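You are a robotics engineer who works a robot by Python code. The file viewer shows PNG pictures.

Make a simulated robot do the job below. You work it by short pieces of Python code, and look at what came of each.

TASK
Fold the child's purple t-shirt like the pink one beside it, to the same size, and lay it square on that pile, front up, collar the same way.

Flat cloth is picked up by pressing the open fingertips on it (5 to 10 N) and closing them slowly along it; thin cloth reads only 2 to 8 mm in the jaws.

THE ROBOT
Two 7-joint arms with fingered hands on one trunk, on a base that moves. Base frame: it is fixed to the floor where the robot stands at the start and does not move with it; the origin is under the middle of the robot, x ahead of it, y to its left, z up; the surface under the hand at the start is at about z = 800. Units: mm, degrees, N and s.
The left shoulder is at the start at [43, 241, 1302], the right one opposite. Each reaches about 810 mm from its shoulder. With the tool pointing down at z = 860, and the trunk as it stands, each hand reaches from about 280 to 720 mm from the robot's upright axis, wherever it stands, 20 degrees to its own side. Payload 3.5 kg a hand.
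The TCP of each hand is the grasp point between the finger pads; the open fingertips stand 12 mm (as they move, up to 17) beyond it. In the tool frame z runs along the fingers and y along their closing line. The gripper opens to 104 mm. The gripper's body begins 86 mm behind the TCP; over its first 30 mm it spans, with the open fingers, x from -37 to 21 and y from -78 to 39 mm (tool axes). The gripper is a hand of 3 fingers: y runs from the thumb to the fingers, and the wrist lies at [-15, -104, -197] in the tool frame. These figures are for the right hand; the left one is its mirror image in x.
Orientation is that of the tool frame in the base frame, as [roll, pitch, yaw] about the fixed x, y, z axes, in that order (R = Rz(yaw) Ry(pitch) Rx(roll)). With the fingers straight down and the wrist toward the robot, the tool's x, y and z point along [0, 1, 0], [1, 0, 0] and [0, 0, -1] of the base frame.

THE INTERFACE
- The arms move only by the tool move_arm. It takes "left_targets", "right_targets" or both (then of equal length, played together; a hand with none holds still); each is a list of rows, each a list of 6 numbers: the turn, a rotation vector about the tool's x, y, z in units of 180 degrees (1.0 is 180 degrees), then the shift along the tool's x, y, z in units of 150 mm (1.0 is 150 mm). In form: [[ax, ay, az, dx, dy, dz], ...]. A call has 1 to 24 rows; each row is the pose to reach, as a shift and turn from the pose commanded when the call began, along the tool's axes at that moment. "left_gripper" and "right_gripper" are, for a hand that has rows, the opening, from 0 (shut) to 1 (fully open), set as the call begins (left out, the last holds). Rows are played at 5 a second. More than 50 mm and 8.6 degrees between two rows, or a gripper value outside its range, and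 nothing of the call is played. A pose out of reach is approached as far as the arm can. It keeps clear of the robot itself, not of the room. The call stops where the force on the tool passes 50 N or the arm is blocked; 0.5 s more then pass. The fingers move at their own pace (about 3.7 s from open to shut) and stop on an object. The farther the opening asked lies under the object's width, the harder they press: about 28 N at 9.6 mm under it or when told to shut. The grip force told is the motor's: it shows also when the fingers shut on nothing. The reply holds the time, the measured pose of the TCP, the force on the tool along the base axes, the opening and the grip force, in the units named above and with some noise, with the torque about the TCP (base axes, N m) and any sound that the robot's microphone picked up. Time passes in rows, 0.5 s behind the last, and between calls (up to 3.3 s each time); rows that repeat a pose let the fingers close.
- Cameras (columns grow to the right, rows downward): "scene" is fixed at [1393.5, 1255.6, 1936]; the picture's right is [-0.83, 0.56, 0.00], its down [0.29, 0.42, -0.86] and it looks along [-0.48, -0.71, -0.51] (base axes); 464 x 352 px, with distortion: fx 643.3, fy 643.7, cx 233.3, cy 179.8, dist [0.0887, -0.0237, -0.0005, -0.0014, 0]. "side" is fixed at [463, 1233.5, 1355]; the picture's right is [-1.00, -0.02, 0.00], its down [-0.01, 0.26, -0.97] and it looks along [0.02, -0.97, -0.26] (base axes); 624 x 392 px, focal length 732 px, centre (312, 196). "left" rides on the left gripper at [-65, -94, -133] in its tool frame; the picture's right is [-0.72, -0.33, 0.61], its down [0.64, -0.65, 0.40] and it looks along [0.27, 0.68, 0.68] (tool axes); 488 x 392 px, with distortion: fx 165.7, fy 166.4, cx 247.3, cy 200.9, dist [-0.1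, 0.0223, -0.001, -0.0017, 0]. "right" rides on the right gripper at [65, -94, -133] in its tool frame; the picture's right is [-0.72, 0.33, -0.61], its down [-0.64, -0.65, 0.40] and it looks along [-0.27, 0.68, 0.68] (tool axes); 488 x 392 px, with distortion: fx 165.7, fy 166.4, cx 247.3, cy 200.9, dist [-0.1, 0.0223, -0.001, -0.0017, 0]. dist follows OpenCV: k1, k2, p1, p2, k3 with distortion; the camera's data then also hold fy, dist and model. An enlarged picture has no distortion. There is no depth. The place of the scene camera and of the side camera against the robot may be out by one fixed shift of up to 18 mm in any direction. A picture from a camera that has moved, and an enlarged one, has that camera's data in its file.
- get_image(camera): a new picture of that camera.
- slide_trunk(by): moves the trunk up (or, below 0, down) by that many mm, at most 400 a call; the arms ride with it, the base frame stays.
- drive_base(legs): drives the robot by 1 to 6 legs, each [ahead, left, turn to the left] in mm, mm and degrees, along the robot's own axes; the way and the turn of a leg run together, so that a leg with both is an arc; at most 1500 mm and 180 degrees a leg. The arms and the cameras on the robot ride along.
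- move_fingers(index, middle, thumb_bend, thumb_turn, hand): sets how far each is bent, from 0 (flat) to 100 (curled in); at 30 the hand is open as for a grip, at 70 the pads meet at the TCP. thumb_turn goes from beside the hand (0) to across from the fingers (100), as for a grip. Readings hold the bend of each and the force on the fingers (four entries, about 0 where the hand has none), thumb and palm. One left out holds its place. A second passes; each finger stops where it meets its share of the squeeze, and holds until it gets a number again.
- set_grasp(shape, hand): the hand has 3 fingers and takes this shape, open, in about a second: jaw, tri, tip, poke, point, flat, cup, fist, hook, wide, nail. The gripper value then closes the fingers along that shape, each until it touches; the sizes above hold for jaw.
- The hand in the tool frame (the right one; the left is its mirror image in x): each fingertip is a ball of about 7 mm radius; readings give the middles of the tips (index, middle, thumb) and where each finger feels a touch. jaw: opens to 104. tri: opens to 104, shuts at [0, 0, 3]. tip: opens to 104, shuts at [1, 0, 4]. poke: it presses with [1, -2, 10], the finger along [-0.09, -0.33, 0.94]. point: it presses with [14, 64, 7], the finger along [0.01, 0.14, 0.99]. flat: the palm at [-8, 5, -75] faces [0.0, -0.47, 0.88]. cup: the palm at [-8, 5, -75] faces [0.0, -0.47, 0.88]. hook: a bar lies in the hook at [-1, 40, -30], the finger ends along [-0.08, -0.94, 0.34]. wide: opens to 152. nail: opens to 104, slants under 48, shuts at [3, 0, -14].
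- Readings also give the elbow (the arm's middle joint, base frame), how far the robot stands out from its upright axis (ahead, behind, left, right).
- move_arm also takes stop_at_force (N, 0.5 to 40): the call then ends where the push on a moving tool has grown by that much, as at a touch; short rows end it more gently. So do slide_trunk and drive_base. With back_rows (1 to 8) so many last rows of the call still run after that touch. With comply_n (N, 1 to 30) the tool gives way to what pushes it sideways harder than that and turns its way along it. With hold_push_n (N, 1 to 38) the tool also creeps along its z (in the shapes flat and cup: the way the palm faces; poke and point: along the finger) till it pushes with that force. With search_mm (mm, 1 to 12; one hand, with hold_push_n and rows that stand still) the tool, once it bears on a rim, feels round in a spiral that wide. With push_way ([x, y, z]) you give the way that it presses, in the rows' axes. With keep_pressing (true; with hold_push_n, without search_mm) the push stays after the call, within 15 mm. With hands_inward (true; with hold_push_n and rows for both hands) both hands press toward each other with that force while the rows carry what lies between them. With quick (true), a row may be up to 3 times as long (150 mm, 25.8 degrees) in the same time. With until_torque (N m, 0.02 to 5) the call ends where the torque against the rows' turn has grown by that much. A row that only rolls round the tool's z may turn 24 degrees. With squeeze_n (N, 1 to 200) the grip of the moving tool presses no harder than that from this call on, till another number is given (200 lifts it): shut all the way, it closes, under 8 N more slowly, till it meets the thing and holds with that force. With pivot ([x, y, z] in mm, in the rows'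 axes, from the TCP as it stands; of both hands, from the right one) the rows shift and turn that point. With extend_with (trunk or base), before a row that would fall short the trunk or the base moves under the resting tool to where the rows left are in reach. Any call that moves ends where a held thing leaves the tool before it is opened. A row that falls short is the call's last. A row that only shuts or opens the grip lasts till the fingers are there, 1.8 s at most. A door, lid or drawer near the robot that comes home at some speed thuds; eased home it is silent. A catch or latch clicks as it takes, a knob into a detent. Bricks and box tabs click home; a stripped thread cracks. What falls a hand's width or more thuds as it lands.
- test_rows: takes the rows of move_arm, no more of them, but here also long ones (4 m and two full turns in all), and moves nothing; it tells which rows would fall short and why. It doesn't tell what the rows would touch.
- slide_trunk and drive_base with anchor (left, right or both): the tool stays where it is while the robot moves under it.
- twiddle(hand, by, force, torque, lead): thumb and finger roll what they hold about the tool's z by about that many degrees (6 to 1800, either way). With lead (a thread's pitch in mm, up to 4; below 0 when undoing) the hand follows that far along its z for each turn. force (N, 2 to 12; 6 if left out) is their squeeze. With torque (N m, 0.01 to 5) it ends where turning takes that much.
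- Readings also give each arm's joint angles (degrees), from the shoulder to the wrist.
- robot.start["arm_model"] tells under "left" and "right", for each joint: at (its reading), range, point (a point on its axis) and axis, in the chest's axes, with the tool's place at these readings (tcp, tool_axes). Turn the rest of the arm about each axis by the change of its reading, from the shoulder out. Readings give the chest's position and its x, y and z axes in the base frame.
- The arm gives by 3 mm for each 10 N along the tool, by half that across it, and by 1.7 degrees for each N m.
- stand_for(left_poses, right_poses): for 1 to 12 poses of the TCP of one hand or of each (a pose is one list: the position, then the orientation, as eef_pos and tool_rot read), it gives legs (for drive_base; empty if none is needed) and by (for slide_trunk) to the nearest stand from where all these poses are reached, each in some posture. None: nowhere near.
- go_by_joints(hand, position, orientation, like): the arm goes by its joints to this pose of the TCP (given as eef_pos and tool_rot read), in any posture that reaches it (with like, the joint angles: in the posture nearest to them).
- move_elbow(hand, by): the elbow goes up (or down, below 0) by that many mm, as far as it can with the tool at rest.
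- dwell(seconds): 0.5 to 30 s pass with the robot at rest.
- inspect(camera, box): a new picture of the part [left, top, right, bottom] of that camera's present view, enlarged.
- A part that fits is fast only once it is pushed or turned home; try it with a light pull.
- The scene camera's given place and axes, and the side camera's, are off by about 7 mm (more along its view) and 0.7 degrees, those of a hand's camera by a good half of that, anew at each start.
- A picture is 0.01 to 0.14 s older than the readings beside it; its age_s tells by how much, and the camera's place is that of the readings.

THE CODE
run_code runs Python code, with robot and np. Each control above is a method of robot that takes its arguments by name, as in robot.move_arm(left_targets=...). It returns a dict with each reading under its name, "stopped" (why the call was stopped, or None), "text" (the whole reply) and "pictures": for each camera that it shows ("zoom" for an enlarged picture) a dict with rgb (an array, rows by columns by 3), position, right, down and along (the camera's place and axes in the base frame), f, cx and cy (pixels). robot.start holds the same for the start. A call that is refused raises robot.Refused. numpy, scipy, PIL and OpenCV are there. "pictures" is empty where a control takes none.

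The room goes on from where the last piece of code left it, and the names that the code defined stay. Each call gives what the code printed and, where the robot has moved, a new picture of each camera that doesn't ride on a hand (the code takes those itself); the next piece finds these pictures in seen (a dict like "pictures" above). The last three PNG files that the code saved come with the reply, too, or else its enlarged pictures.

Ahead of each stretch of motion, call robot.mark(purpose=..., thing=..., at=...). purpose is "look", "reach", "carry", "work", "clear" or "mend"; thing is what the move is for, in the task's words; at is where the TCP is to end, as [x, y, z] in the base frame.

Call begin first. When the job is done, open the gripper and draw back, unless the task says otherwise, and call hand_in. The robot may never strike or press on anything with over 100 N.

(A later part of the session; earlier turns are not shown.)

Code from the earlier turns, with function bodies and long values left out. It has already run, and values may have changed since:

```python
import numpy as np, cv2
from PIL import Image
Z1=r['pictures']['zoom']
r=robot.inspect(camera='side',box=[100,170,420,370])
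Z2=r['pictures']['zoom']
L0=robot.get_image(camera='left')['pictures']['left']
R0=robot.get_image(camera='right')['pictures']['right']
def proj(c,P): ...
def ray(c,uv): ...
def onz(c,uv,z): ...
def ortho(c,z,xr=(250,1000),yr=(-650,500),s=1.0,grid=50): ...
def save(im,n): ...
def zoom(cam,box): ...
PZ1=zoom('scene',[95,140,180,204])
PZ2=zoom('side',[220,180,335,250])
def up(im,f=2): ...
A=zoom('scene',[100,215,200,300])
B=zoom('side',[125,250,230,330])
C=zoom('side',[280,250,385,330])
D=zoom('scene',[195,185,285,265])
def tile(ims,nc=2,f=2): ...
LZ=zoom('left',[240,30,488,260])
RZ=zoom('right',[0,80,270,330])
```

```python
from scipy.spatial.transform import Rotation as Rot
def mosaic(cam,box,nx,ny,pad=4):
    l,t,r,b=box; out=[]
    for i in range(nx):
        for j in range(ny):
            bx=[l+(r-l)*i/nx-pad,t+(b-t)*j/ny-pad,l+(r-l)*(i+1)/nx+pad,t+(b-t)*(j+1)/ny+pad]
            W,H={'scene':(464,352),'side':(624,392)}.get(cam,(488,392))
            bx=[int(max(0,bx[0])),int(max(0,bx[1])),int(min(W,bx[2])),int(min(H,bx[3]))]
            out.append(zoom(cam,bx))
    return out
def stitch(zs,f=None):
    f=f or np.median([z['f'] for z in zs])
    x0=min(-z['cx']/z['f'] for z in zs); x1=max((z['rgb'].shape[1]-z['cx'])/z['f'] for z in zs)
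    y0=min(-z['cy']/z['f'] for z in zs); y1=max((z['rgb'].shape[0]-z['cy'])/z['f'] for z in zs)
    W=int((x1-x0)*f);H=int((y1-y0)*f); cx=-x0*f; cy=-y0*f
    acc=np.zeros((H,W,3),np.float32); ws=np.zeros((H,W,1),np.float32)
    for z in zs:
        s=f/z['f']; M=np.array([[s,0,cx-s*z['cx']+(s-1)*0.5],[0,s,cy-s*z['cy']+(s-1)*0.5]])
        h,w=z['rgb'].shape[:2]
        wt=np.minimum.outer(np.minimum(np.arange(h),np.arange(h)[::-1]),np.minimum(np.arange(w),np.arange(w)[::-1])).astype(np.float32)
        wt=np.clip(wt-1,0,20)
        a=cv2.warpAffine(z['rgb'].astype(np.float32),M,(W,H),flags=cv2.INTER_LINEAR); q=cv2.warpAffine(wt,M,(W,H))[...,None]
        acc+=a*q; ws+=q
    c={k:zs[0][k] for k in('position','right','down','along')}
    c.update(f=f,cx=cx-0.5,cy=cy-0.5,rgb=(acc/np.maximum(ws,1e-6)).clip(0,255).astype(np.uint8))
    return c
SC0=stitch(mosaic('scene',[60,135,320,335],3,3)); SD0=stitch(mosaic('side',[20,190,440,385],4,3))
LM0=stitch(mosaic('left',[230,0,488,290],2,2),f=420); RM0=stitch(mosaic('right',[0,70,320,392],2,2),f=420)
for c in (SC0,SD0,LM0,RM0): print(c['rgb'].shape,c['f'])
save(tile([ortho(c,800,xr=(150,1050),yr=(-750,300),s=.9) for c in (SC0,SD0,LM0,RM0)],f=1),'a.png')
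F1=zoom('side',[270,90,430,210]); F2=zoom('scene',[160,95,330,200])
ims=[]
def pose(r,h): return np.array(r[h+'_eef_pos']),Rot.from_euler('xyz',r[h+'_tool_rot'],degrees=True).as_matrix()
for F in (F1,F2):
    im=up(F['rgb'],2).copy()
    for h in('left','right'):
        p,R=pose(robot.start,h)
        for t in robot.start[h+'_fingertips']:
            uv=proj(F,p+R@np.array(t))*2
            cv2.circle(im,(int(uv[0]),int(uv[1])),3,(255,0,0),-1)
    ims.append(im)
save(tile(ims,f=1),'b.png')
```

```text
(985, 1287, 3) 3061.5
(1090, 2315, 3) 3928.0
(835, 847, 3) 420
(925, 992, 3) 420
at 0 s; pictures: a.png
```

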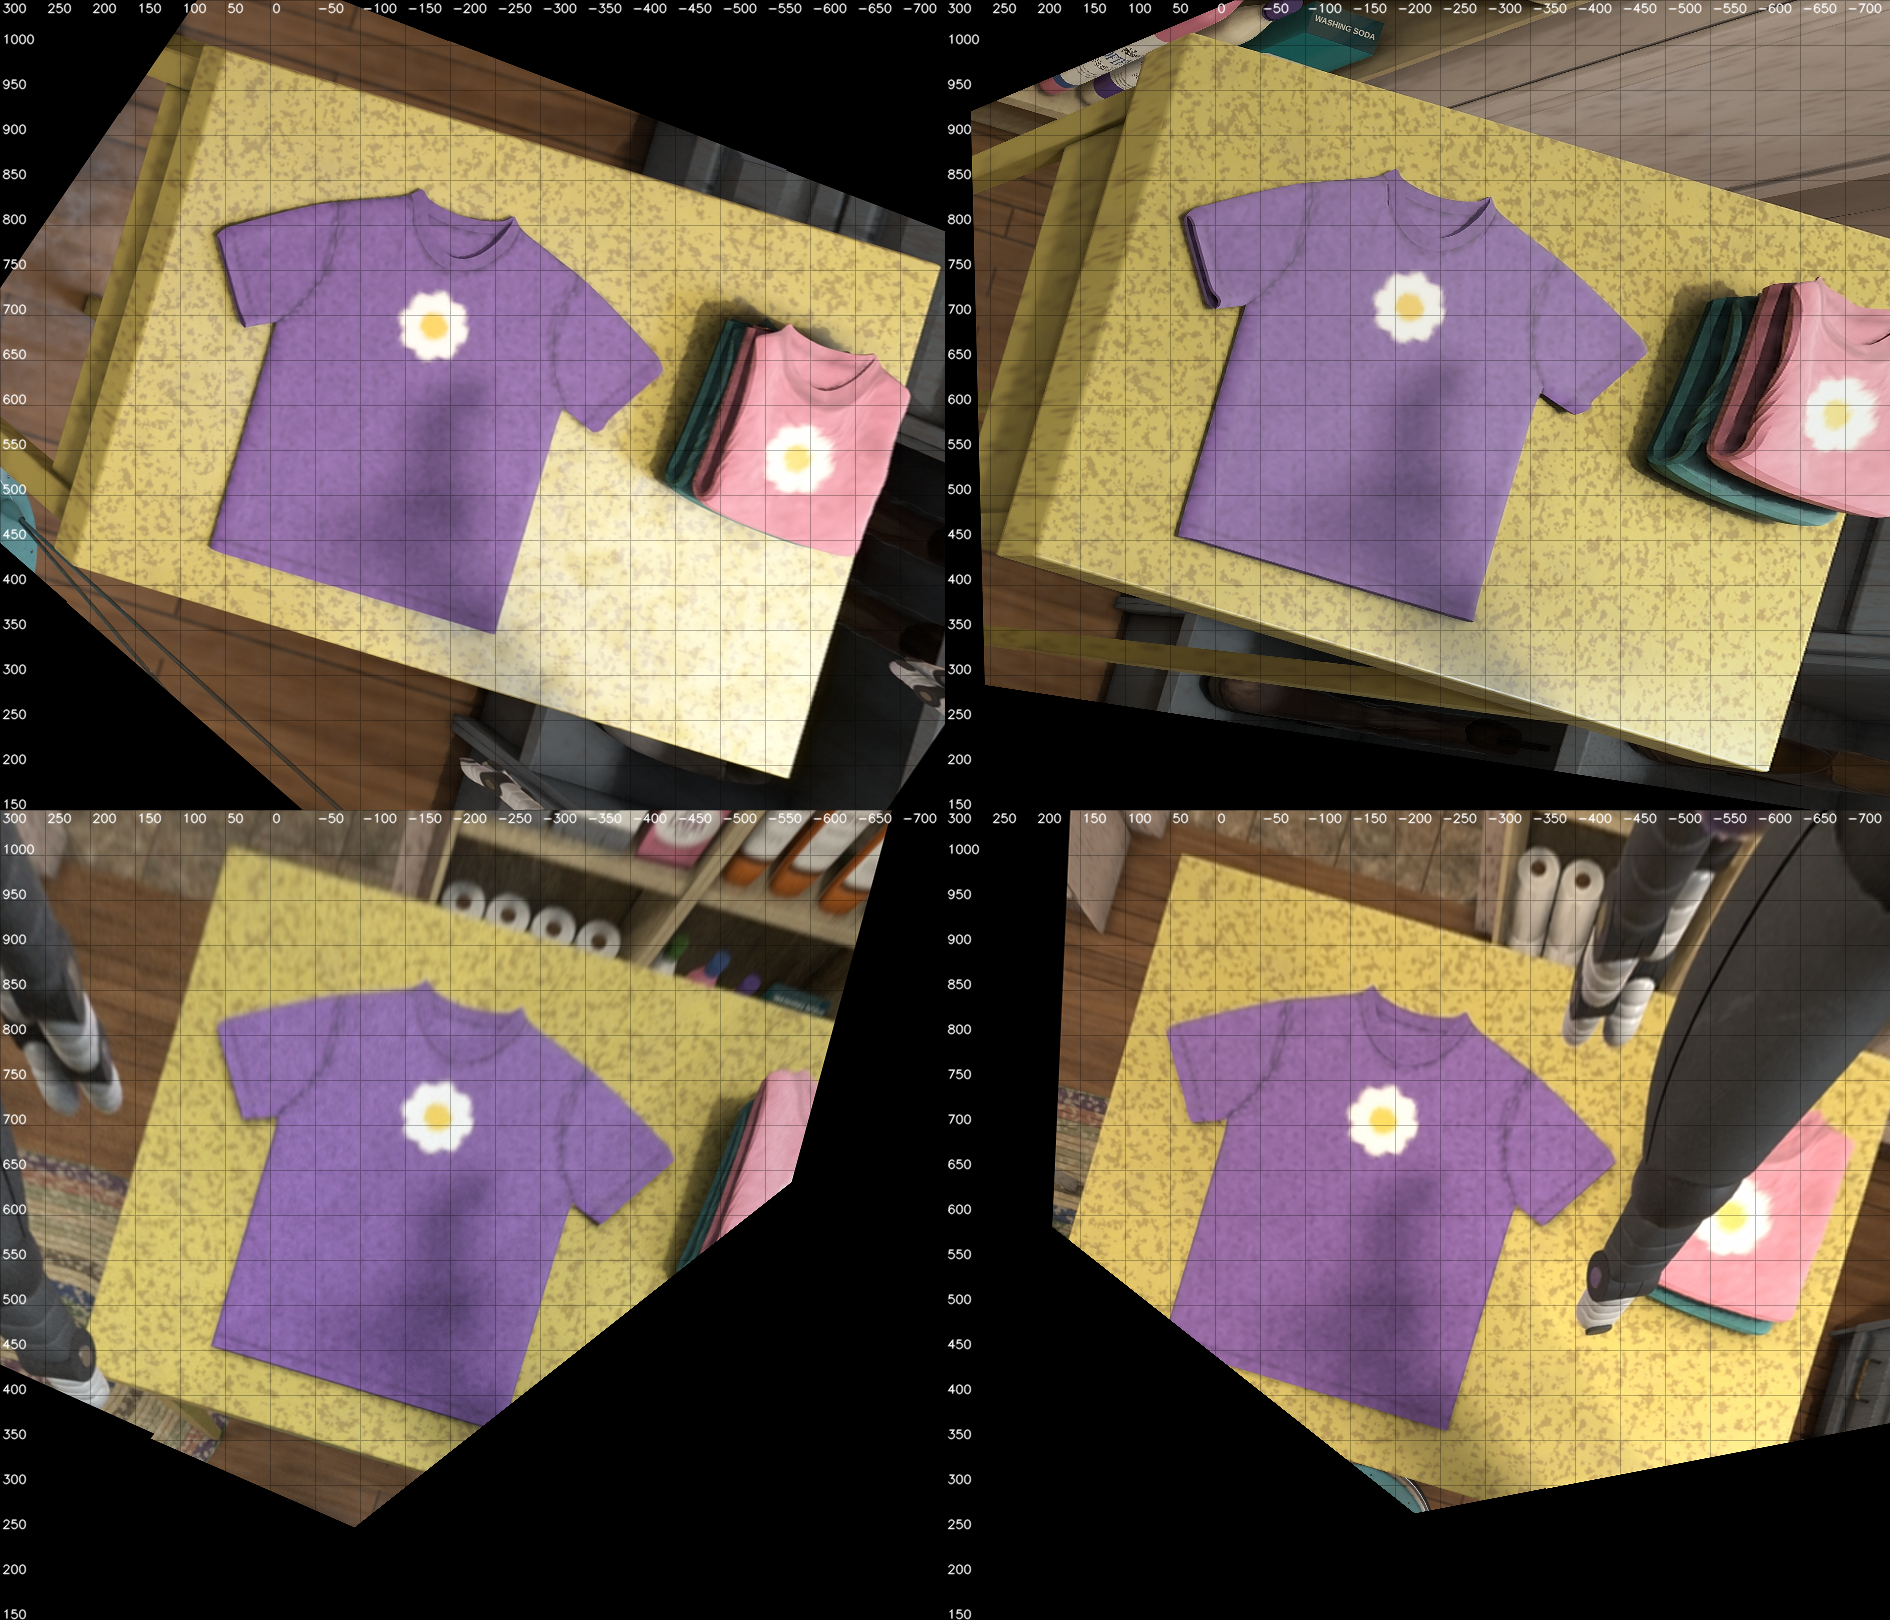

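View /workdir/runs/start0/b.png

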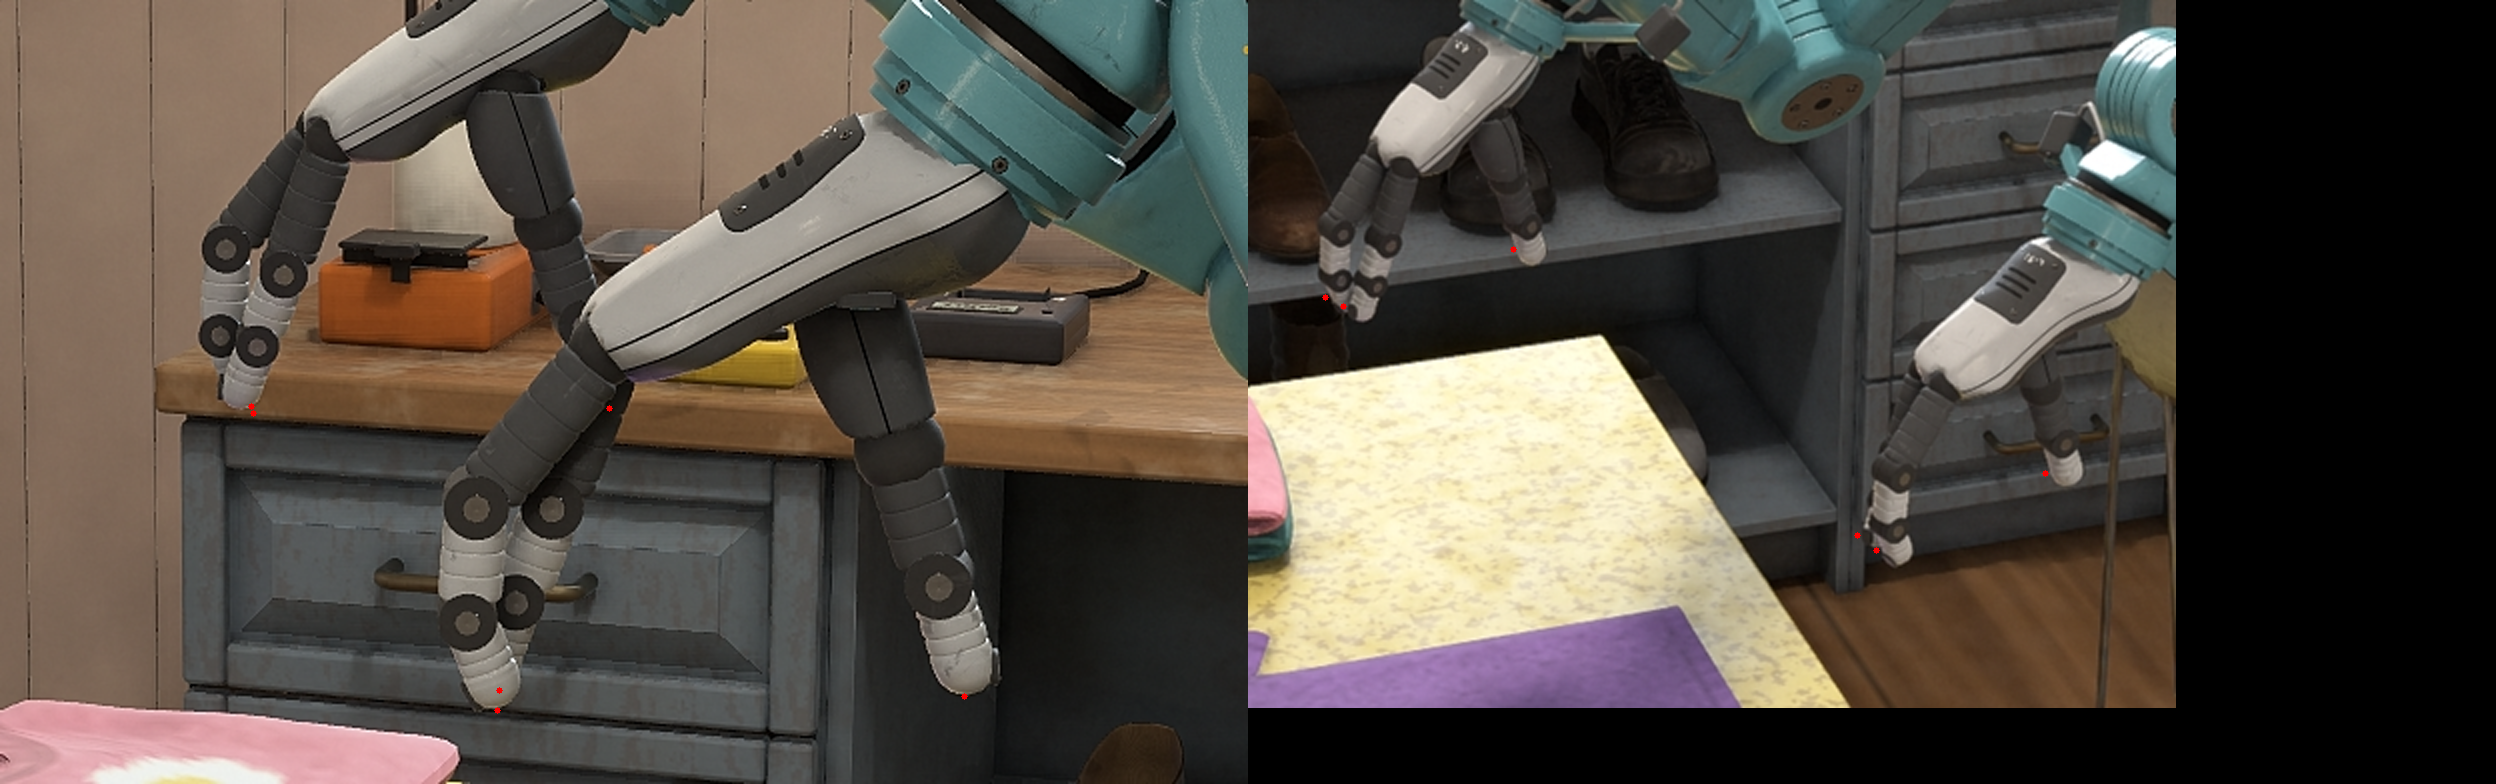

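```python
from scipy.optimize import least_squares
def gray_hp(im,s=6):
    g=im[...,:2].astype(np.float32).mean(-1); g=cv2.GaussianBlur(g,(0,0),1.2)
    m=cv2.GaussianBlur(g,(0,0),s); return (g-m)/(m+5)
def yellow(im):
    f=im.astype(int); return (f[...,0]>120)&(f[...,1]>110)&(f[...,1]>f[...,2]+8)&(f[...,1]>0.78*f[...,0])
XR=(150,1050);YR=(-750,300)
def match(ca,cb,z=800,half=22,srch=45,step=30,thr=0.55):
    a=ortho(ca,z,XR,YR,grid=0); b=ortho(cb,z,XR,YR,grid=0)
    ga,gb=gray_hp(a),gray_hp(b); ma=yellow(a); mb=yellow(b); out=[]
    for r in range(half+srch,a.shape[0]-half-srch,step):
        for c in range(half+srch,a.shape[1]-half-srch,step):
            if ma[r-half-4:r+half+4,c-half-4:c+half+4].mean()<0.995: continue
            res=cv2.matchTemplate(gb[r-half-srch:r+half+srch,c-half-srch:c+half+srch],ga[r-half:r+half,c-half:c+half],cv2.TM_CCOEFF_NORMED)
            _,mx,_,(j,i)=cv2.minMaxLoc(res)
            if mx<thr or i in(0,res.shape[0]-1) or j in (0,res.shape[1]-1): continue
            di=0.5*(res[i-1,j]-res[i+1,j])/(res[i-1,j]-2*mx+res[i+1,j]); dj=0.5*(res[i,j-1]-res[i,j+1])/(res[i,j-1]-2*mx+res[i,j+1])
            r2=r+i-srch+di; c2=c+j-srch+dj
            out.append((proj(ca,[XR[1]-r,YR[1]-c,z]),proj(cb,[XR[1]-r2,YR[1]-c2,z]),r2-r,c2-c))
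    d=np.array([o[2:] for o in out]); med=np.median(d,0); k=np.linalg.norm(d-med,axis=1)<14
    print(len(out),k.sum(),med)
    return np.array([o[0] for o in out])[k],np.array([o[1] for o in out])[k]
cams={'scene':SC0,'side':SD0,'left':LM0,'right':RM0}
MT={(a,b):match(cams[a],cams[b]) for a,b in[('side','scene'),('side','right'),('side','left'),('right','left'),('right','scene')]}
def corr(c,p,Rt=np.eye(3)):
    c=dict(c); R=Rot.from_rotvec(Rt@np.radians(p[:3])).as_matrix()
    for k in('right','down','along'): c[k]=R@np.asarray(c[k])
    c['position']=np.asarray(c['position'])+Rt@p[3:6]; return c
def tipw(r,h,i):
    p,R=pose(r,h); return p+R@np.array(r[h+'_fingertips'][i])
S=robot.start
tipobs=[('side',F1,tipw(S,'left',2),(961,663)),('side',F1,tipw(S,'left',1),(492,679)),('side',F1,tipw(S,'right',0),(243,386)),
 ('scene',F2,tipw(S,'right',2),(284,251)),('scene',F2,tipw(S,'right',0),(115,308)),('scene',F2,tipw(S,'right',1),(92,298)),('scene',F2,tipw(S,'left',2),(819,471)),('scene',F2,tipw(S,'left',1),(650,551))]
names=['scene','side','left','right']
RT={'scene':np.eye(3),'side':np.eye(3),'left':pose(S,'left')[1],'right':pose(S,'right')[1]}
def resid(x):
    P={n:x[6*i:6*i+6] for i,n in enumerate(names)}; z=x[24]; out=[]
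    for (a,b),(ua,ub) in MT.items():
        out.append(((onz(corr(cams[a],P[a],RT[a]),ua,z)-onz(corr(cams[b],P[b],RT[b]),ub,z))[:,:2]/1.5).ravel())
    for n,F,W,uv in tipobs:
        c=corr(F,P[n]); out.append((proj(c,W)-(np.array(uv)/2-0.25))*np.linalg.norm(W-c['position'])/F['f']/1.2)
    for n in names:
        out.append(P[n]/(np.array([.5]*3+[10]*3) if n in('scene','side') else np.array([.3]*3+[2.5]*3)))
    out.append([(z-800)/8])
    return np.concatenate(out)
sol=least_squares(resid,np.r_[np.zeros(24),800],loss='soft_l1')
CP={n:sol.x[6*i:6*i+6] for i,n in enumerate(names)}; ZT=sol.x[24]
np.set_printoptions(precision=2,suppress=True,linewidth=160)
print(CP,ZT,np.sqrt(np.mean(sol.fun**2))); print(sol.fun[-41:])
```

```text
182 168 [ 12.851807 -33.4646  ]
119 102 [  2.038208 -21.938538]
104 87 [  2.0159683 -21.051086 ]
56 44 [-5.417534  -4.9657745]
83 83 [ 11.457764 -11.018616]
{'scene': array([-0.27, -0.05,  0.12,  3.68, -1.55, -7.17]), 'side': array([-0.  ,  0.08, -0.18,  2.19, -5.73, -9.93]), 'left': array([ 0.11,  0.21,  0.06, -2.15,  1.45,  3.43]), 'right': array([ 0.15,  0.41, -0.05,  1.58, -1.74, -1.57])} 801.231466565788 0.6797797534723747
[ 0.01  0.34 -0.18 -0.24  0.12  0.39 -0.16 -0.22 -0.55 -0.24  2.08  0.32 -0.32  0.51 -0.06 -0.72 -0.53 -0.09  0.23  0.37 -0.16 -0.72 -0.    0.17 -0.36  0.22
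 -0.57 -0.99  0.36  0.69  0.18 -0.86  0.58  1.37  0.5   1.38 -0.18  0.63 -0.7  -0.63  0.15]
at 0 s; pictures: none, as the robot has not moved
```

```python
def fix(c,n,r=None):
    Rt=np.eye(3)
    if n in('left','right'):
        Rt=pose(r,n)[1]
    return corr(c,CP[n],Rt)
TH=np.radians(-16.5); EU=np.array([np.cos(TH),np.sin(TH),0]); EV=np.array([-np.sin(TH),np.cos(TH),0]); EZ=np.array([0,0,1.])
def W(u,v,z): return np.asarray(u,float)[...,None]*EU+np.asarray(v,float)[...,None]*EV+np.asarray(z,float)[...,None]*EZ
def T(P): P=np.asarray(P); return np.stack([P@EU,P@EV,P[...,2]],-1)
def top(c,z,ur=(300,980),vr=(-560,380),s=1.0,grid=50):
    us=np.arange(ur[1],ur[0],-1/s); vs=np.arange(vr[1],vr[0],-1/s)
    U,V=np.meshgrid(us,vs,indexing='ij')
    uv=proj(c,W(U,V,np.full_like(U,z))).astype(np.float32)
    im=cv2.remap(c['rgb'],uv[...,0],uv[...,1],cv2.INTER_CUBIC)
    if grid:
        ov=im.copy(); gu=range(int(np.ceil(ur[0]/grid))*grid,int(ur[1])+1,grid); gv=range(int(np.ceil(vr[0]/grid))*grid,int(vr[1])+1,grid)
        for x in gu: r=int(round((ur[1]-x)*s)); cv2.line(ov,(0,r),(im.shape[1],r),(0,0,0),1)
        for y in gv: r=int(round((vr[1]-y)*s)); cv2.line(ov,(r,0),(r,im.shape[0]),(0,0,0),1)
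        im=cv2.addWeighted(im,0.72,ov,0.28,0)
        for x in gu: r=int(round((ur[1]-x)*s)); cv2.putText(im,str(x),(2,r-2),0,0.45,(255,255,255),1,cv2.LINE_AA)
        for y in gv: r=int(round((vr[1]-y)*s)); cv2.putText(im,str(y),(r+2,12),0,0.45,(255,255,255),1,cv2.LINE_AA)
    return im
def tri(obs):
    A=np.zeros((3,3));b=np.zeros(3);L=[]
    for c,uv in obs:
        d=ray(c,uv)[0]; M=np.eye(3)-np.outer(d,d); A+=M;b+=M@c['position'];L.append((M,c['position']))
    P=np.linalg.solve(A,b); return T(P),[round(float(np.linalg.norm(M@(P-p))),1) for M,p in L]
save(top(fix(SC0,'scene'),805,s=2),'a.png')
a=fix(PZ1,'scene');b=fix(PZ2,'side')
for n,p,q in[('flower',(493,319),(1610,342)),('collar tip R',(53,313),(1184,253)),('collar tip L',(77,464),(996,361)),('shoulder L',(172,498),(1012,380)),('shoulder R',(118,230),(1345,200)),('fold L',(783,415),(1790,480)),('fold R',(697,160),(2058,272)),('hem L pink',(150,521),(1003,420)),('teal hem L',(160,560),(1035,500)),('teal fold L',(787,480),(1800,575))]:
    print(n,tri([(a,np.array(p)/2-.25),(b,(np.array(q)-[928,0])/2-.25)]))
save(tile([top(a,848,(600,880),(-520,-230),3,20),top(b,848,(600,880),(-520,-230),3,20)],f=1),'b.png')
```

```text
flower (array([ 704.12, -350.74,  836.43]), [0.2, 0.2])
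collar tip R (array([ 834.86, -407.18,  831.51]), [0.1, 0.1])
collar tip L (array([ 840.64, -309.85,  831.01]), [0.3, 0.3])
shoulder L (array([ 817.04, -265.89,  840.23]), [0.3, 0.3])
shoulder R (array([ 808.28, -445.91,  837.05]), [0.3, 0.3])
fold L (array([ 630.41, -263.51,  835.9 ]), [0.7, 0.7])
fold R (array([ 620.98, -433.18,  838.16]), [0.3, 0.3])
hem L pink (array([ 823.62, -275.1 ,  827.82]), [0.1, 0.1])
teal hem L (array([ 821.21, -286.79,  806.12]), [0.5, 0.5])
teal fold L (array([ 629.61, -265.95,  812.41]), [0.5, 0.5])
at 0 s; pictures: a.png, b.png
```

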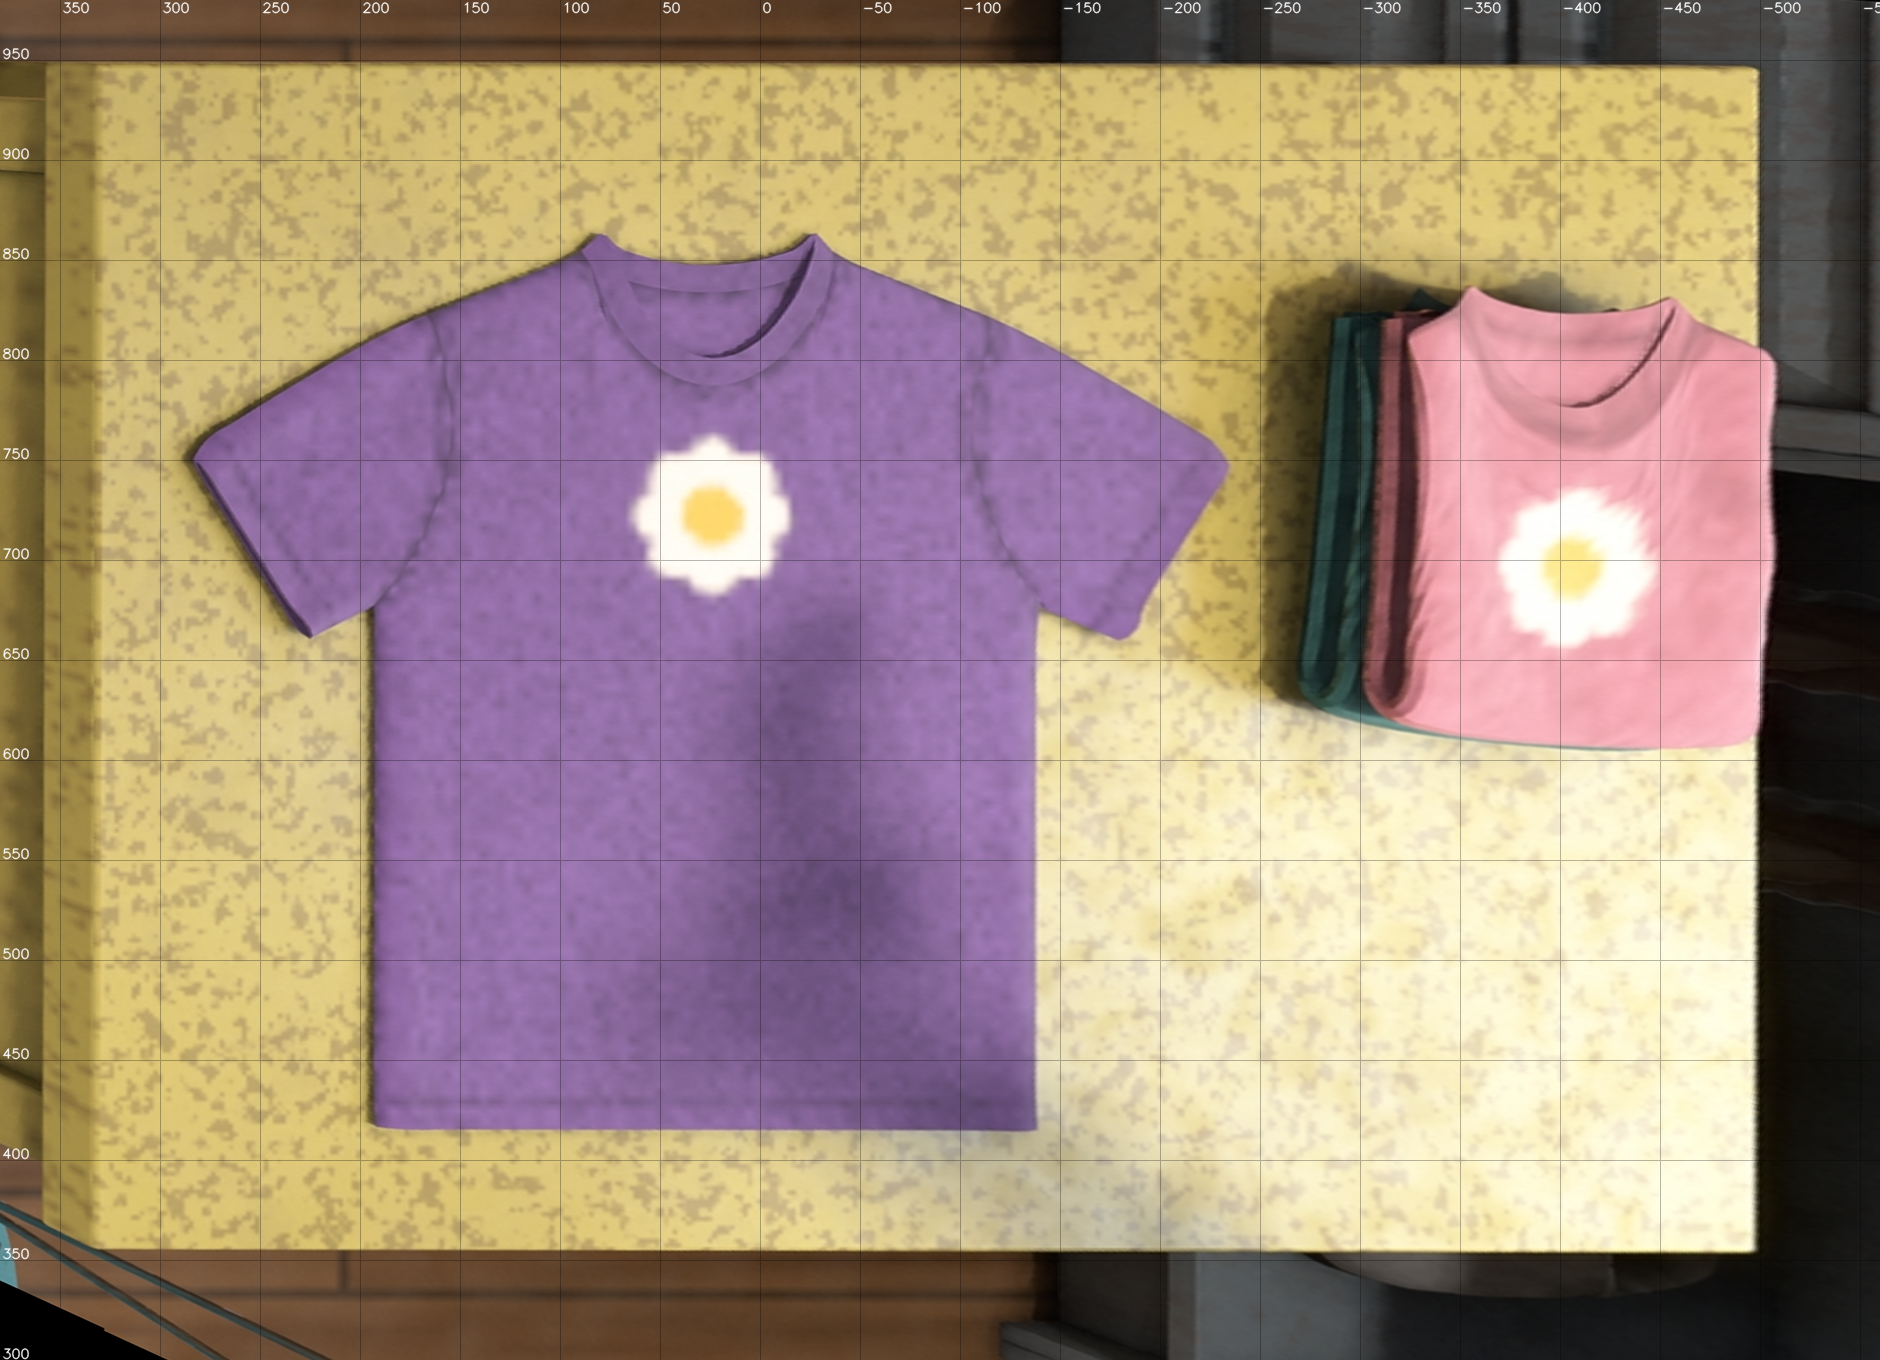

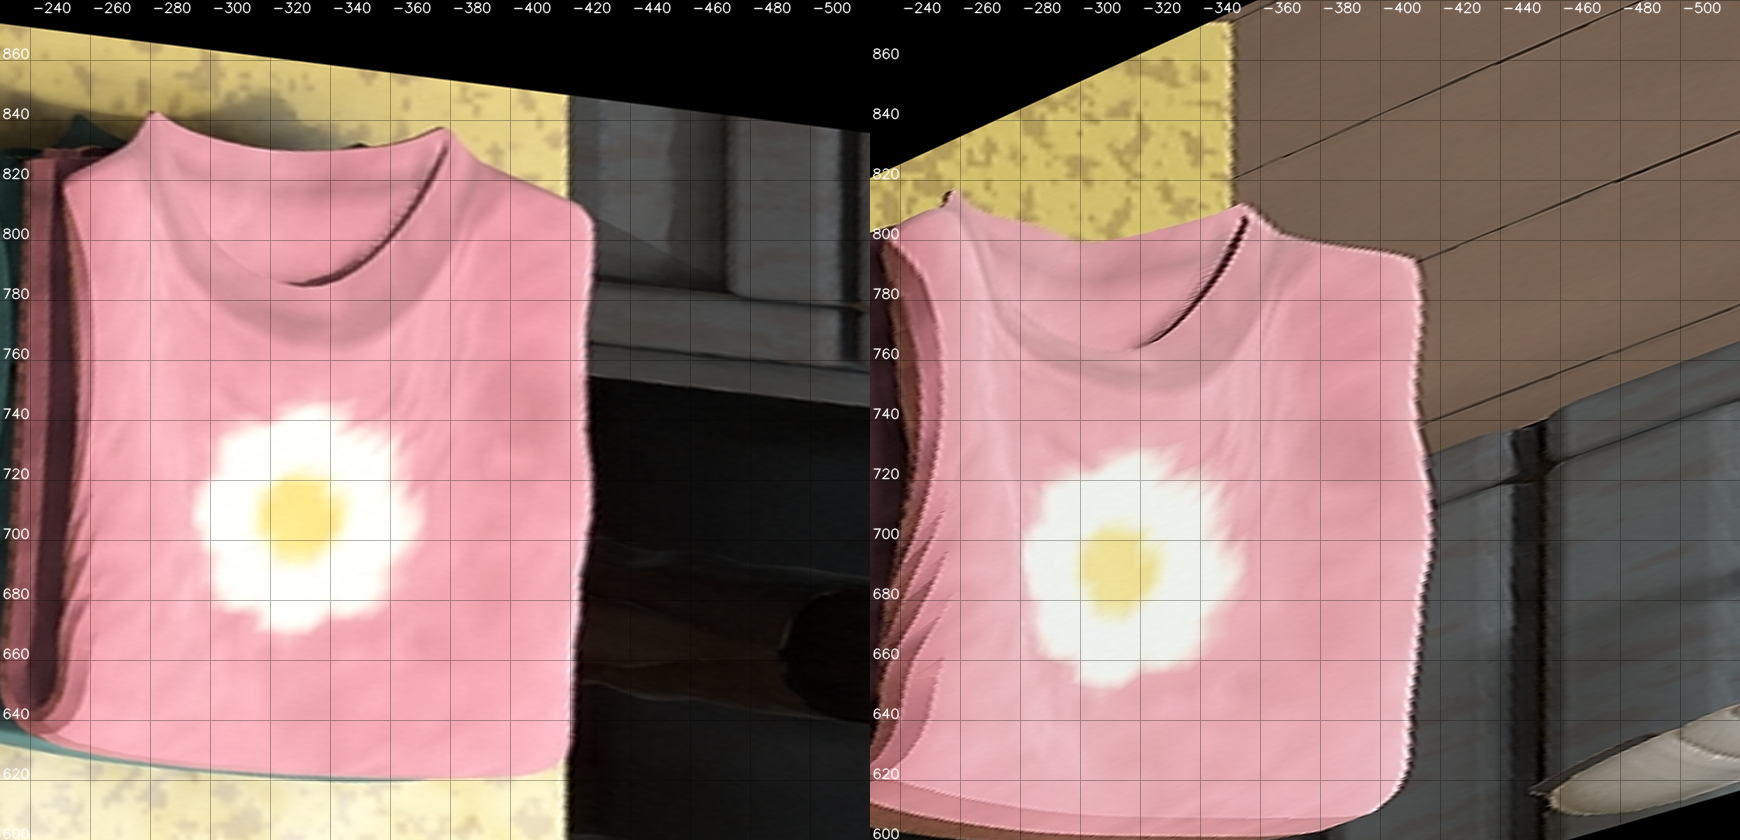

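```python
R0T=np.array([EV,EU,-EZ]).T   # tool x,y,z for fingers down, wrist toward robot, square to table
def RT_(yaw=0,pitch=0,roll=0):
    # yaw about z; pitch>0: fingers point along tool y (forward); roll>0: fingers point along tool +x (left)
    return Rot.from_rotvec(EZ*np.radians(yaw)).as_matrix()@R0T@Rot.from_rotvec([-np.radians(pitch),0,0]).as_matrix()@Rot.from_rotvec([0,np.radians(roll),0]).as_matrix()
def P6(u,v,z,yaw=0,pitch=0,roll=0):
    return list(map(float,W(u,v,z)))+list(map(float,Rot.from_matrix(RT_(yaw,pitch,roll)).as_euler('xyz',degrees=True)))
print(RT_(0,30)[:,2],RT_(0,0,30)[:,2])
for lp,rp in [([P6(795,165,812)],[P6(795,-115,812)]),
  ([P6(795,165,812),P6(810,165,1215,0,50),P6(410,165,820,0,40)],[P6(795,-115,812),P6(810,-115,1215,0,50),P6(410,-115,820,0,40)]),
  ([P6(785,170,812,-45)],[P6(480,230,812,70)]),
  ([P6(820,-285,850)],[P6(820,-425,850)])]:
    r=robot.stand_for(left_poses=lp,right_poses=rp); print(r['text'])
save(tile([zoom('side',[380,0,624,392])['rgb'],zoom('scene',[250,0,464,352])['rgb']]),'a.png')
c=fix(robot.start['pictures']['side'],'side')
for uv in[(515,170),(530,280),(550,340),(540,385)]:
    d=ray(c,uv)[0]; print(uv,c['position']+d*(0-c['position'][1])/d[1])
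```

```text
[ 0.48 -0.14 -0.87] [ 0.14  0.48 -0.87]
legs: [[225.0, -225.0, 0.0]]
by: -100.0
legs: None
by: None
legs: [[75.0, 75.0, 0.0], [0.0, 0.0, -30.0]]
by: -300.0
legs: [[150.0, -225.0, 0.0], [0.0, 0.0, -30.0]]
by: -200.0
(515, 170) [ 143.71    0.   1065.78]
(530, 280) [102.59   0.   865.25]
(550, 340) [ 57.36   0.   749.09]
(540, 385) [ 68.04  -0.   657.89]
at 0 s; pictures: scene, side
```

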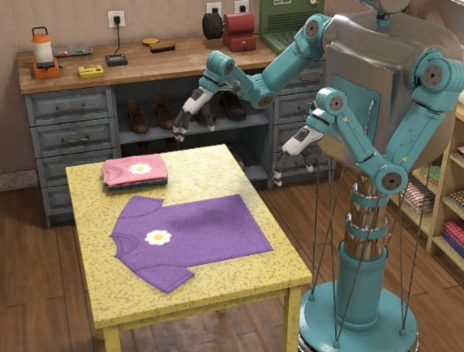

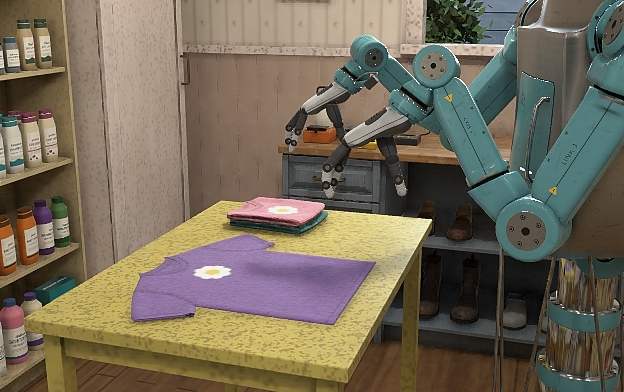

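```python
AM=robot.start['arm_model']
def fk(h,q):
    m=AM[h]; R=np.eye(3); t=np.zeros(3); pts=[]
    for i in range(7):
        a=np.array(m['axis'][i]); p=np.array(m['point'][i]); pts.append(R@p+t)
        Ri=Rot.from_rotvec(a/np.linalg.norm(a)*np.radians(q[i]-m['at'][i])).as_matrix()
        t=t+R@(p-Ri@p); R=R@Ri
    return R@np.array(m['tcp'])+t,R@np.array(m['tool_axes']).T,np.array(pts)
def chest(u,v,hd,dz,pitch=3.6):
    Rz=Rot.from_euler('z',np.degrees(TH)+hd,degrees=True).as_matrix()
    return W(u,v,0)+Rz@np.array([19.5,0,1303.2+dz]),Rz@Rot.from_euler('y',pitch,degrees=True).as_matrix()
def ik(h,p,R,ch,q0=None,w=0.02):
    cp,cR=ch; pl=cR.T@(p-cp); Rl=cR.T@R; m=AM[h]; rg=np.array(m['range']); q0=np.clip(np.array(m['at'] if q0 is None else q0,float),rg[:,0]+1,rg[:,1]-1)
    def f(q):
        a,B,_=fk(h,q); return np.r_[a-pl,np.degrees(Rot.from_matrix(B@Rl.T).as_rotvec())*3,w*(q-q0)]
    s=least_squares(f,q0,bounds=(rg[:,0],rg[:,1]),max_nfev=60)
    pts=fk(h,s.x)[2]@cR.T+cp
    return s.x,np.linalg.norm(s.fun[:6]),T(pts)
def chk(h,ps,ch,q=None):
    for p in ps:
        q,e,pts=ik(h,W(*p[:3]),RT_(*p[3:]),ch,q); print(h,p,'err %.0f'%e,q.round(),'elbow',pts[3].round(),'wrist',pts[5].round())
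for st in[(130,25,0,-100),(150,25,0,-100),(150,25,0,-50)]:
    print(st); chk('left',[(795,165,812,0,0),(800,165,1000,0,25),(810,165,1215,0,50),(600,165,1000,0,40),(410,165,820,0,20),(410,165,820,0,40)],chest(*st))
```

```text
(130, 25, 0, -100)
left (795, 165, 812, 0, 0) err 0 [ 54.  -3. -17.  42.   1. -56.  17.] elbow [ 418.  241. 1031.] wrist [ 690.  180. 1009.]
left (800, 165, 1000, 0, 25) err 0 [ 46.   1. -17.  85.  -6. -66.  19.] elbow [392. 260. 997.] wrist [ 622.  180. 1135.]
left (810, 165, 1215, 0, 50) err 0 [ 58.   0. -16.  95. -10. -63.  18.] elbow [ 430.  259. 1047.] wrist [ 592.  180. 1262.]
left (600, 165, 1000, 0, 40) err 0 [  7.   8. -25. 137. -24. -66.  25.] elbow [213. 295. 903.] wrist [ 393.  180. 1084.]
left (410, 165, 820, 0, 20) err 0 [-32.  18. -33. 139. -43. -54.  45.] elbow [ 19. 344. 951.] wrist [244. 180. 970.]
left (410, 165, 820, 0, 40) err 0 [-32.  28. -42. 127. -85. -49.  87.] elbow [ 26. 388. 965.] wrist [203. 180. 904.]
(150, 25, 0, -100)
left (795, 165, 812, 0, 0) err 0 [ 48.  -2. -17.  54.   1. -61.  17.] elbow [ 419.  248. 1005.] wrist [ 690.  180. 1009.]
left (800, 165, 1000, 0, 25) err 0 [ 43.   1. -17.  92.  -6. -69.  19.] elbow [401. 263. 985.] wrist [ 622.  180. 1135.]
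left (810, 165, 1215, 0, 50) err 0 [ 56.   1. -17. 100. -10. -67.  18.] elbow [ 444.  260. 1038.] wrist [ 592.  180. 1262.]
left (600, 165, 1000, 0, 40) err 0 [  4.   9. -27. 141. -26. -68.  26.] elbow [218. 300. 902.] wrist [ 393.  180. 1084.]
left (410, 165, 820, 0, 20) err 0 [-37.  18. -33. 140. -47. -52.  46.] elbow [ 17. 343. 965.] wrist [244. 180. 970.]
left (410, 165, 820, 0, 40) err 0 [-35.  28. -43. 127. -89. -50.  91.] elbow [ 35. 392. 974.] wrist [203. 180. 904.]
(150, 25, 0, -50)
left (795, 165, 812, 0, 0) err 0 [ 49.  -3. -19.  41.   0. -50.  19.] elbow [ 422.  242. 1059.] wrist [ 690.  180. 1009.]
left (800, 165, 1000, 0, 25) err 0 [ 38.   1. -18.  88.  -8. -62.  20.] elbow [ 382.  265. 1018.] wrist [ 622.  180. 1135.]
left (810, 165, 1215, 0, 50) err 0 [ 48.   1. -17. 102. -12. -61.  20.] elbow [ 421.  263. 1056.] wrist [ 592.  180. 1262.]
left (600, 165, 1000, 0, 40) err 0 [ -4.   8. -25. 135. -30. -54.  29.] elbow [175. 294. 951.] wrist [ 393.  180. 1084.]
left (410, 165, 820, 0, 20) err 0 [-40.  11. -26. 130. -48. -38.  47.] elbow [   1.  309. 1019.] wrist [244. 180. 970.]
left (410, 165, 820, 0, 40) err 0 [-33.  25. -41. 116. -96. -48. 102.] elbow [  39.  378. 1014.] wrist [203. 180. 904.]
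at 0 s; pictures: none, as the robot has not moved
```

```python
def show(r):
    print('t',r['time'],'stopped',r['stopped'])
    for h in('left','right'):
        p,R=pose(r,h)
        print(h,'uvz',T(p).round(1),'F',np.array(r[h+'_force']),'w',r[h+'_grip_width'],'gf',r[h+'_grip_force'],'ff',r[h+'_finger forces'],'q',np.round(r[h+'_joint angles']))
        print('    tips',[T(p+R@np.array(t)).round(1).tolist() for t in r[h+'_fingertips']],'elbow',T(np.array(r[h+'_elbow'])).round())
    x,y,hd=r['robot x, y, heading']; print('base',T(np.array([x,y,0]))[:2].round(1),round(hd-np.degrees(TH),1),'chest',T(np.array(r['chest position'])).round(1),'pitch',round(np.degrees(np.arcsin(-r['chest axes'][0][2])),1),r['trunk travel left (down, up)'])
robot.mark(purpose='reach',thing="shoulders of the purple t-shirt",at=W(795,165,812).tolist())
r=robot.drive_base(legs=[[124,-2,-16.4]]); show(r)
r=robot.slide_trunk(by=-100); show(r); LAST=r
print(r['text'])
```

```text
t 1.6 stopped None
left uvz [ 524.3   96.2 1048. ] F [-0.3 -0.1  0.1] w 103.6 gf 0.1 ff [0.0, 0.0, 0.0, 0.1, 0.0, 0.0] q [  22.   -5.  -31.  129.  -15. -115.   22.]
    tips [[582.4, 90.9, 1045.0], [582.8, 107.1, 1044.4], [466.3, 95.6, 1046.0]] elbow [ 281.  216. 1026.]
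right uvz [ 607.7 -286.5 1042.6] F [-0.5  0.   0. ] w 103.6 gf 0.1 ff [0.1, 0.1, 0.0, 0.0, 0.0, 0.0] q [ 26.  32.  -6. 117.  29. -96.  19.]
    tips [[665.3, -280.1, 1039.3], [667.0, -297.2, 1038.2], [548.8, -286.5, 1040.7]] elbow [ 291. -381. 1075.]
base [120.4  17.1] 0.3 chest [ 145.4   16.3 1303.2] pitch 3.6 [-397.0, 357.0]
t 3.4 stopped None
left uvz [527.3  96.1 935.9] F [0.  0.1 0.3] w 103.6 gf 0.0 ff [0.0, 0.0, 0.0, 0.1, 0.0, 0.0] q [  21.   -8.  -31.  132.  -19. -115.   19.]
    tips [[585.3, 90.8, 931.1], [585.7, 107.0, 930.5], [469.3, 95.5, 935.7]] elbow [282. 203. 918.]
right uvz [ 607.4 -286.5  943.8] F [-0.9  0.9 -0.1] w 103.6 gf 0.1 ff [0.0, 0.0, 0.0, 0.1, 0.1, 0.0] q [ 26.  37.  -6. 123.  32. -96.  24.]
    tips [[665.0, -280.1, 940.7], [666.7, -297.2, 939.6], [548.5, -286.5, 941.7]] elbow [ 296. -402.  981.]
base [120.9  17.1] 0.3 chest [ 168.4   16.9 1203.7] pitch 7.4 [-297.0, 457.0]
time: 3.4
left_eef_pos: [532.9, -57.6, 935.9]
left_tool_rot: [-178.1, -0.2, 73.8]
left_force: [0.0, 0.1, 0.3]
left_moment: [0.0, 0.03, -0.02]
left_grip_width: 103.6
left_grip_force: 0.0
left_shape: jaw
left_bend: [30.0, 30.0, 30.0, 97.0]
left_finger forces: [0.0, 0.0, 0.0, 0.1, 0.0, 0.0]
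left_fingertips: [[-5.6, 58.1, 2.9], [10.6, 58.6, 3.5], [-0.3, -58.0, 2.1]]
left_joint angles: [21.1, -7.7, -30.9, 131.5, -19.2, -115.2, 18.6]
left_elbow: [328.0, 115.0, 918.0]
right_eef_pos: [501.0, -447.2, 943.8]
right_tool_rot: [179.9, 0.0, 73.9]
right_force: [-0.9, 0.9, -0.1]
right_moment: [-0.11, -0.12, -0.04]
right_grip_width: 103.6
right_grip_force: 0.1
right_shape: jaw
right_bend: [30.0, 30.0, 30.0, 97.0]
right_finger forces: [0.0, 0.0, 0.0, 0.1, 0.1, 0.0]
right_fingertips: [[6.0, 57.7, 3.2], [-11.1, 59.2, 4.3], [0.4, -58.9, 2.0]]
right_joint angles: [26.2, 37.1, -6.3, 122.9, 32.5, -95.5, 23.8]
right_elbow: [170.0, -470.0, 981.0]
trunk travel left (down, up): [-297.0, 457.0]
robot x, y, heading: [120.8, -17.9, -16.2]
stands out: [560.0, 240.0, 300.0, 490.0]
chest position: [166.3, -31.6, 1203.7]
chest axes: [[0.9527, -0.2753, -0.1287], [0.2776, 0.9607, 0.0], [0.1237, -0.0357, 0.9917]]
at 3 s; pictures: scene, side
```

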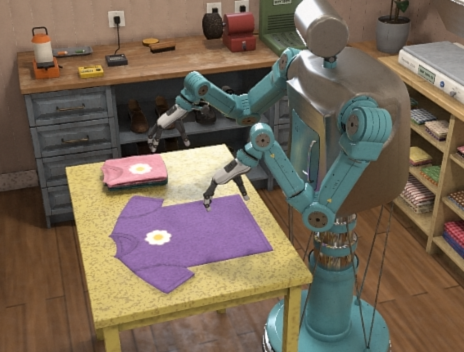

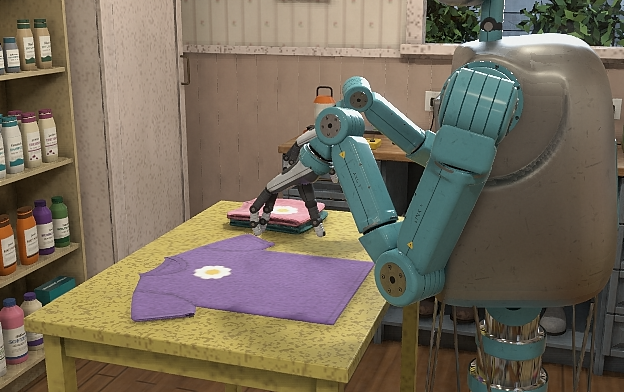

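```python
from scipy.interpolate import CubicSpline, PchipInterpolator
CMD={}
def to6(p,R):
    M=R@R0T.T  # = Rz(yaw) * R0T Rx(-pitch) Ry(roll) R0T^T
    Bm=np.array([EU,EV,EZ]).T; M=Bm.T@M@Bm   # in u,v,z axes: Rz(yaw) Rv(-pitch) Ru(roll)
    y,pp,ro=Rot.from_matrix(M).as_euler('ZYX',degrees=True)
    return np.r_[T(p),y,-pp,ro]
def sync(r,hs=('left','right')):
    for h in hs: CMD[h]=to6(*pose(r,h))
def full(p): p=list(p); return np.array(p+[0]*(6-len(p)),float)
def rows_for(h,ps):
    p0=W(*CMD[h][:3]); R0=RT_(*CMD[h][3:]); out=[]
    for p in ps:
        p=full(p); out.append(list(map(float,np.r_[Rot.from_matrix(R0.T@RT_(*p[3:])).as_rotvec()/np.pi,R0.T@(W(*p[:3])-p0)/150])))
    return out
def path(h,wps,n,ease=True,start=None,knots=None):
    P=np.array([CMD[h] if start is None else full(start)]+[full(w) for w in wps])
    d=np.maximum(np.linalg.norm(np.diff(P[:,:3],axis=0),axis=1),np.linalg.norm(np.diff(P[:,3:],axis=0),axis=1)*4)+1e-6
    s=np.r_[0,np.cumsum(d)]/d.sum() if knots is None else np.array(knots,float)
    t=np.arange(1,n+1)/n
    if ease: t=0.55*t+0.45*(3*t*t-2*t**3)
    return PchipInterpolator(s,P)(t)
def move(L=None,R=None,gl=None,gr=None,quiet=False,**kw):
    global LAST
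    a={}
    if L is not None: a['left_targets']=rows_for('left',L)
    if R is not None: a['right_targets']=rows_for('right',R)
    if gl is not None: a['left_gripper']=gl
    if gr is not None: a['right_gripper']=gr
    r=robot.move_arm(**a,**kw); LAST=r
    for h,ps in(('left',L),('right',R)):
        if ps is None: continue
        m=to6(*pose(r,h))
        if r['stopped'] or 'hold_push_n' in kw or np.linalg.norm(m[:3]-full(ps[-1])[:3])>5: CMD[h]=m
        else: CMD[h]=full(ps[-1])
    if not quiet: show(r)
    extra=[l for l in r['text'].split('\n') if not l.startswith(('left_','right_','time','trunk','robot x','stands','chest'))]
    if extra: print('NOTE',extra)
    return r
def test(L=None,R=None):
    a={}
    if L is not None: a['left_targets']=rows_for('left',L)
    if R is not None: a['right_targets']=rows_for('right',R)
    print(robot.test_rows(**a)['text'])
sync(LAST); print(CMD)
print(np.allclose(to6(W(1,2,3),RT_(20,30,-15)),[1,2,3,20,30,-15]))
def sym(ps,vc=25.5): return [(p[0],2*vc-p[1],p[2],-full(p)[3],full(p)[4],-full(p)[5]) for p in ps]
Lp=[(795,165,860),(795,165,812),(800,165,1000,0,25),(810,165,1215,0,50),(700,165,1110,0,40),(600,165,1000,0,30),(520,165,920,0,22),(480,165,870,0,20),(455,165,830,0,15),(430,165,830,0,15),(410,165,830,0,15),(410,165,830,0,35)]
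test(Lp,sym(Lp))
```

```text
{'left': array([527.31,  96.12, 935.9 ,   0.31,  -1.9 ,   0.2 ]), 'right': array([ 607.38, -286.49,  943.8 ,    0.4 ,    0.1 ,    0.  ])}
True
left hand would fall short: row 7, 8, 11, 12 (row 7: joint 4 at its end (1 is at the shoulder); short by 48.0 mm and 4.0 degrees; another posture of the arm reaches the last pose; with extend_with the robot looks for a place from which the rows are in reach)
right hand would fall short: row 7, 8, 10, 11, 12 (row 7: joint 4 at its end (1 is at the shoulder); short by 29.0 mm and 2.0 degrees; the last pose is in reach with the trunk moved by 50.0 mm; with extend_with the robot looks for a place from which the rows are in reach)
left fingertips at the last pose, as now bent (base frame): [[485.0, 22.0, 860.0], [491.0, 38.0, 859.0], [394.0, 55.0, 794.0]]
right fingertips at the last pose, as now bent (base frame): [[409.0, -233.0, 860.0], [406.0, -250.0, 860.0], [315.0, -212.0, 794.0]]
at 3 s; pictures: scene, side
```

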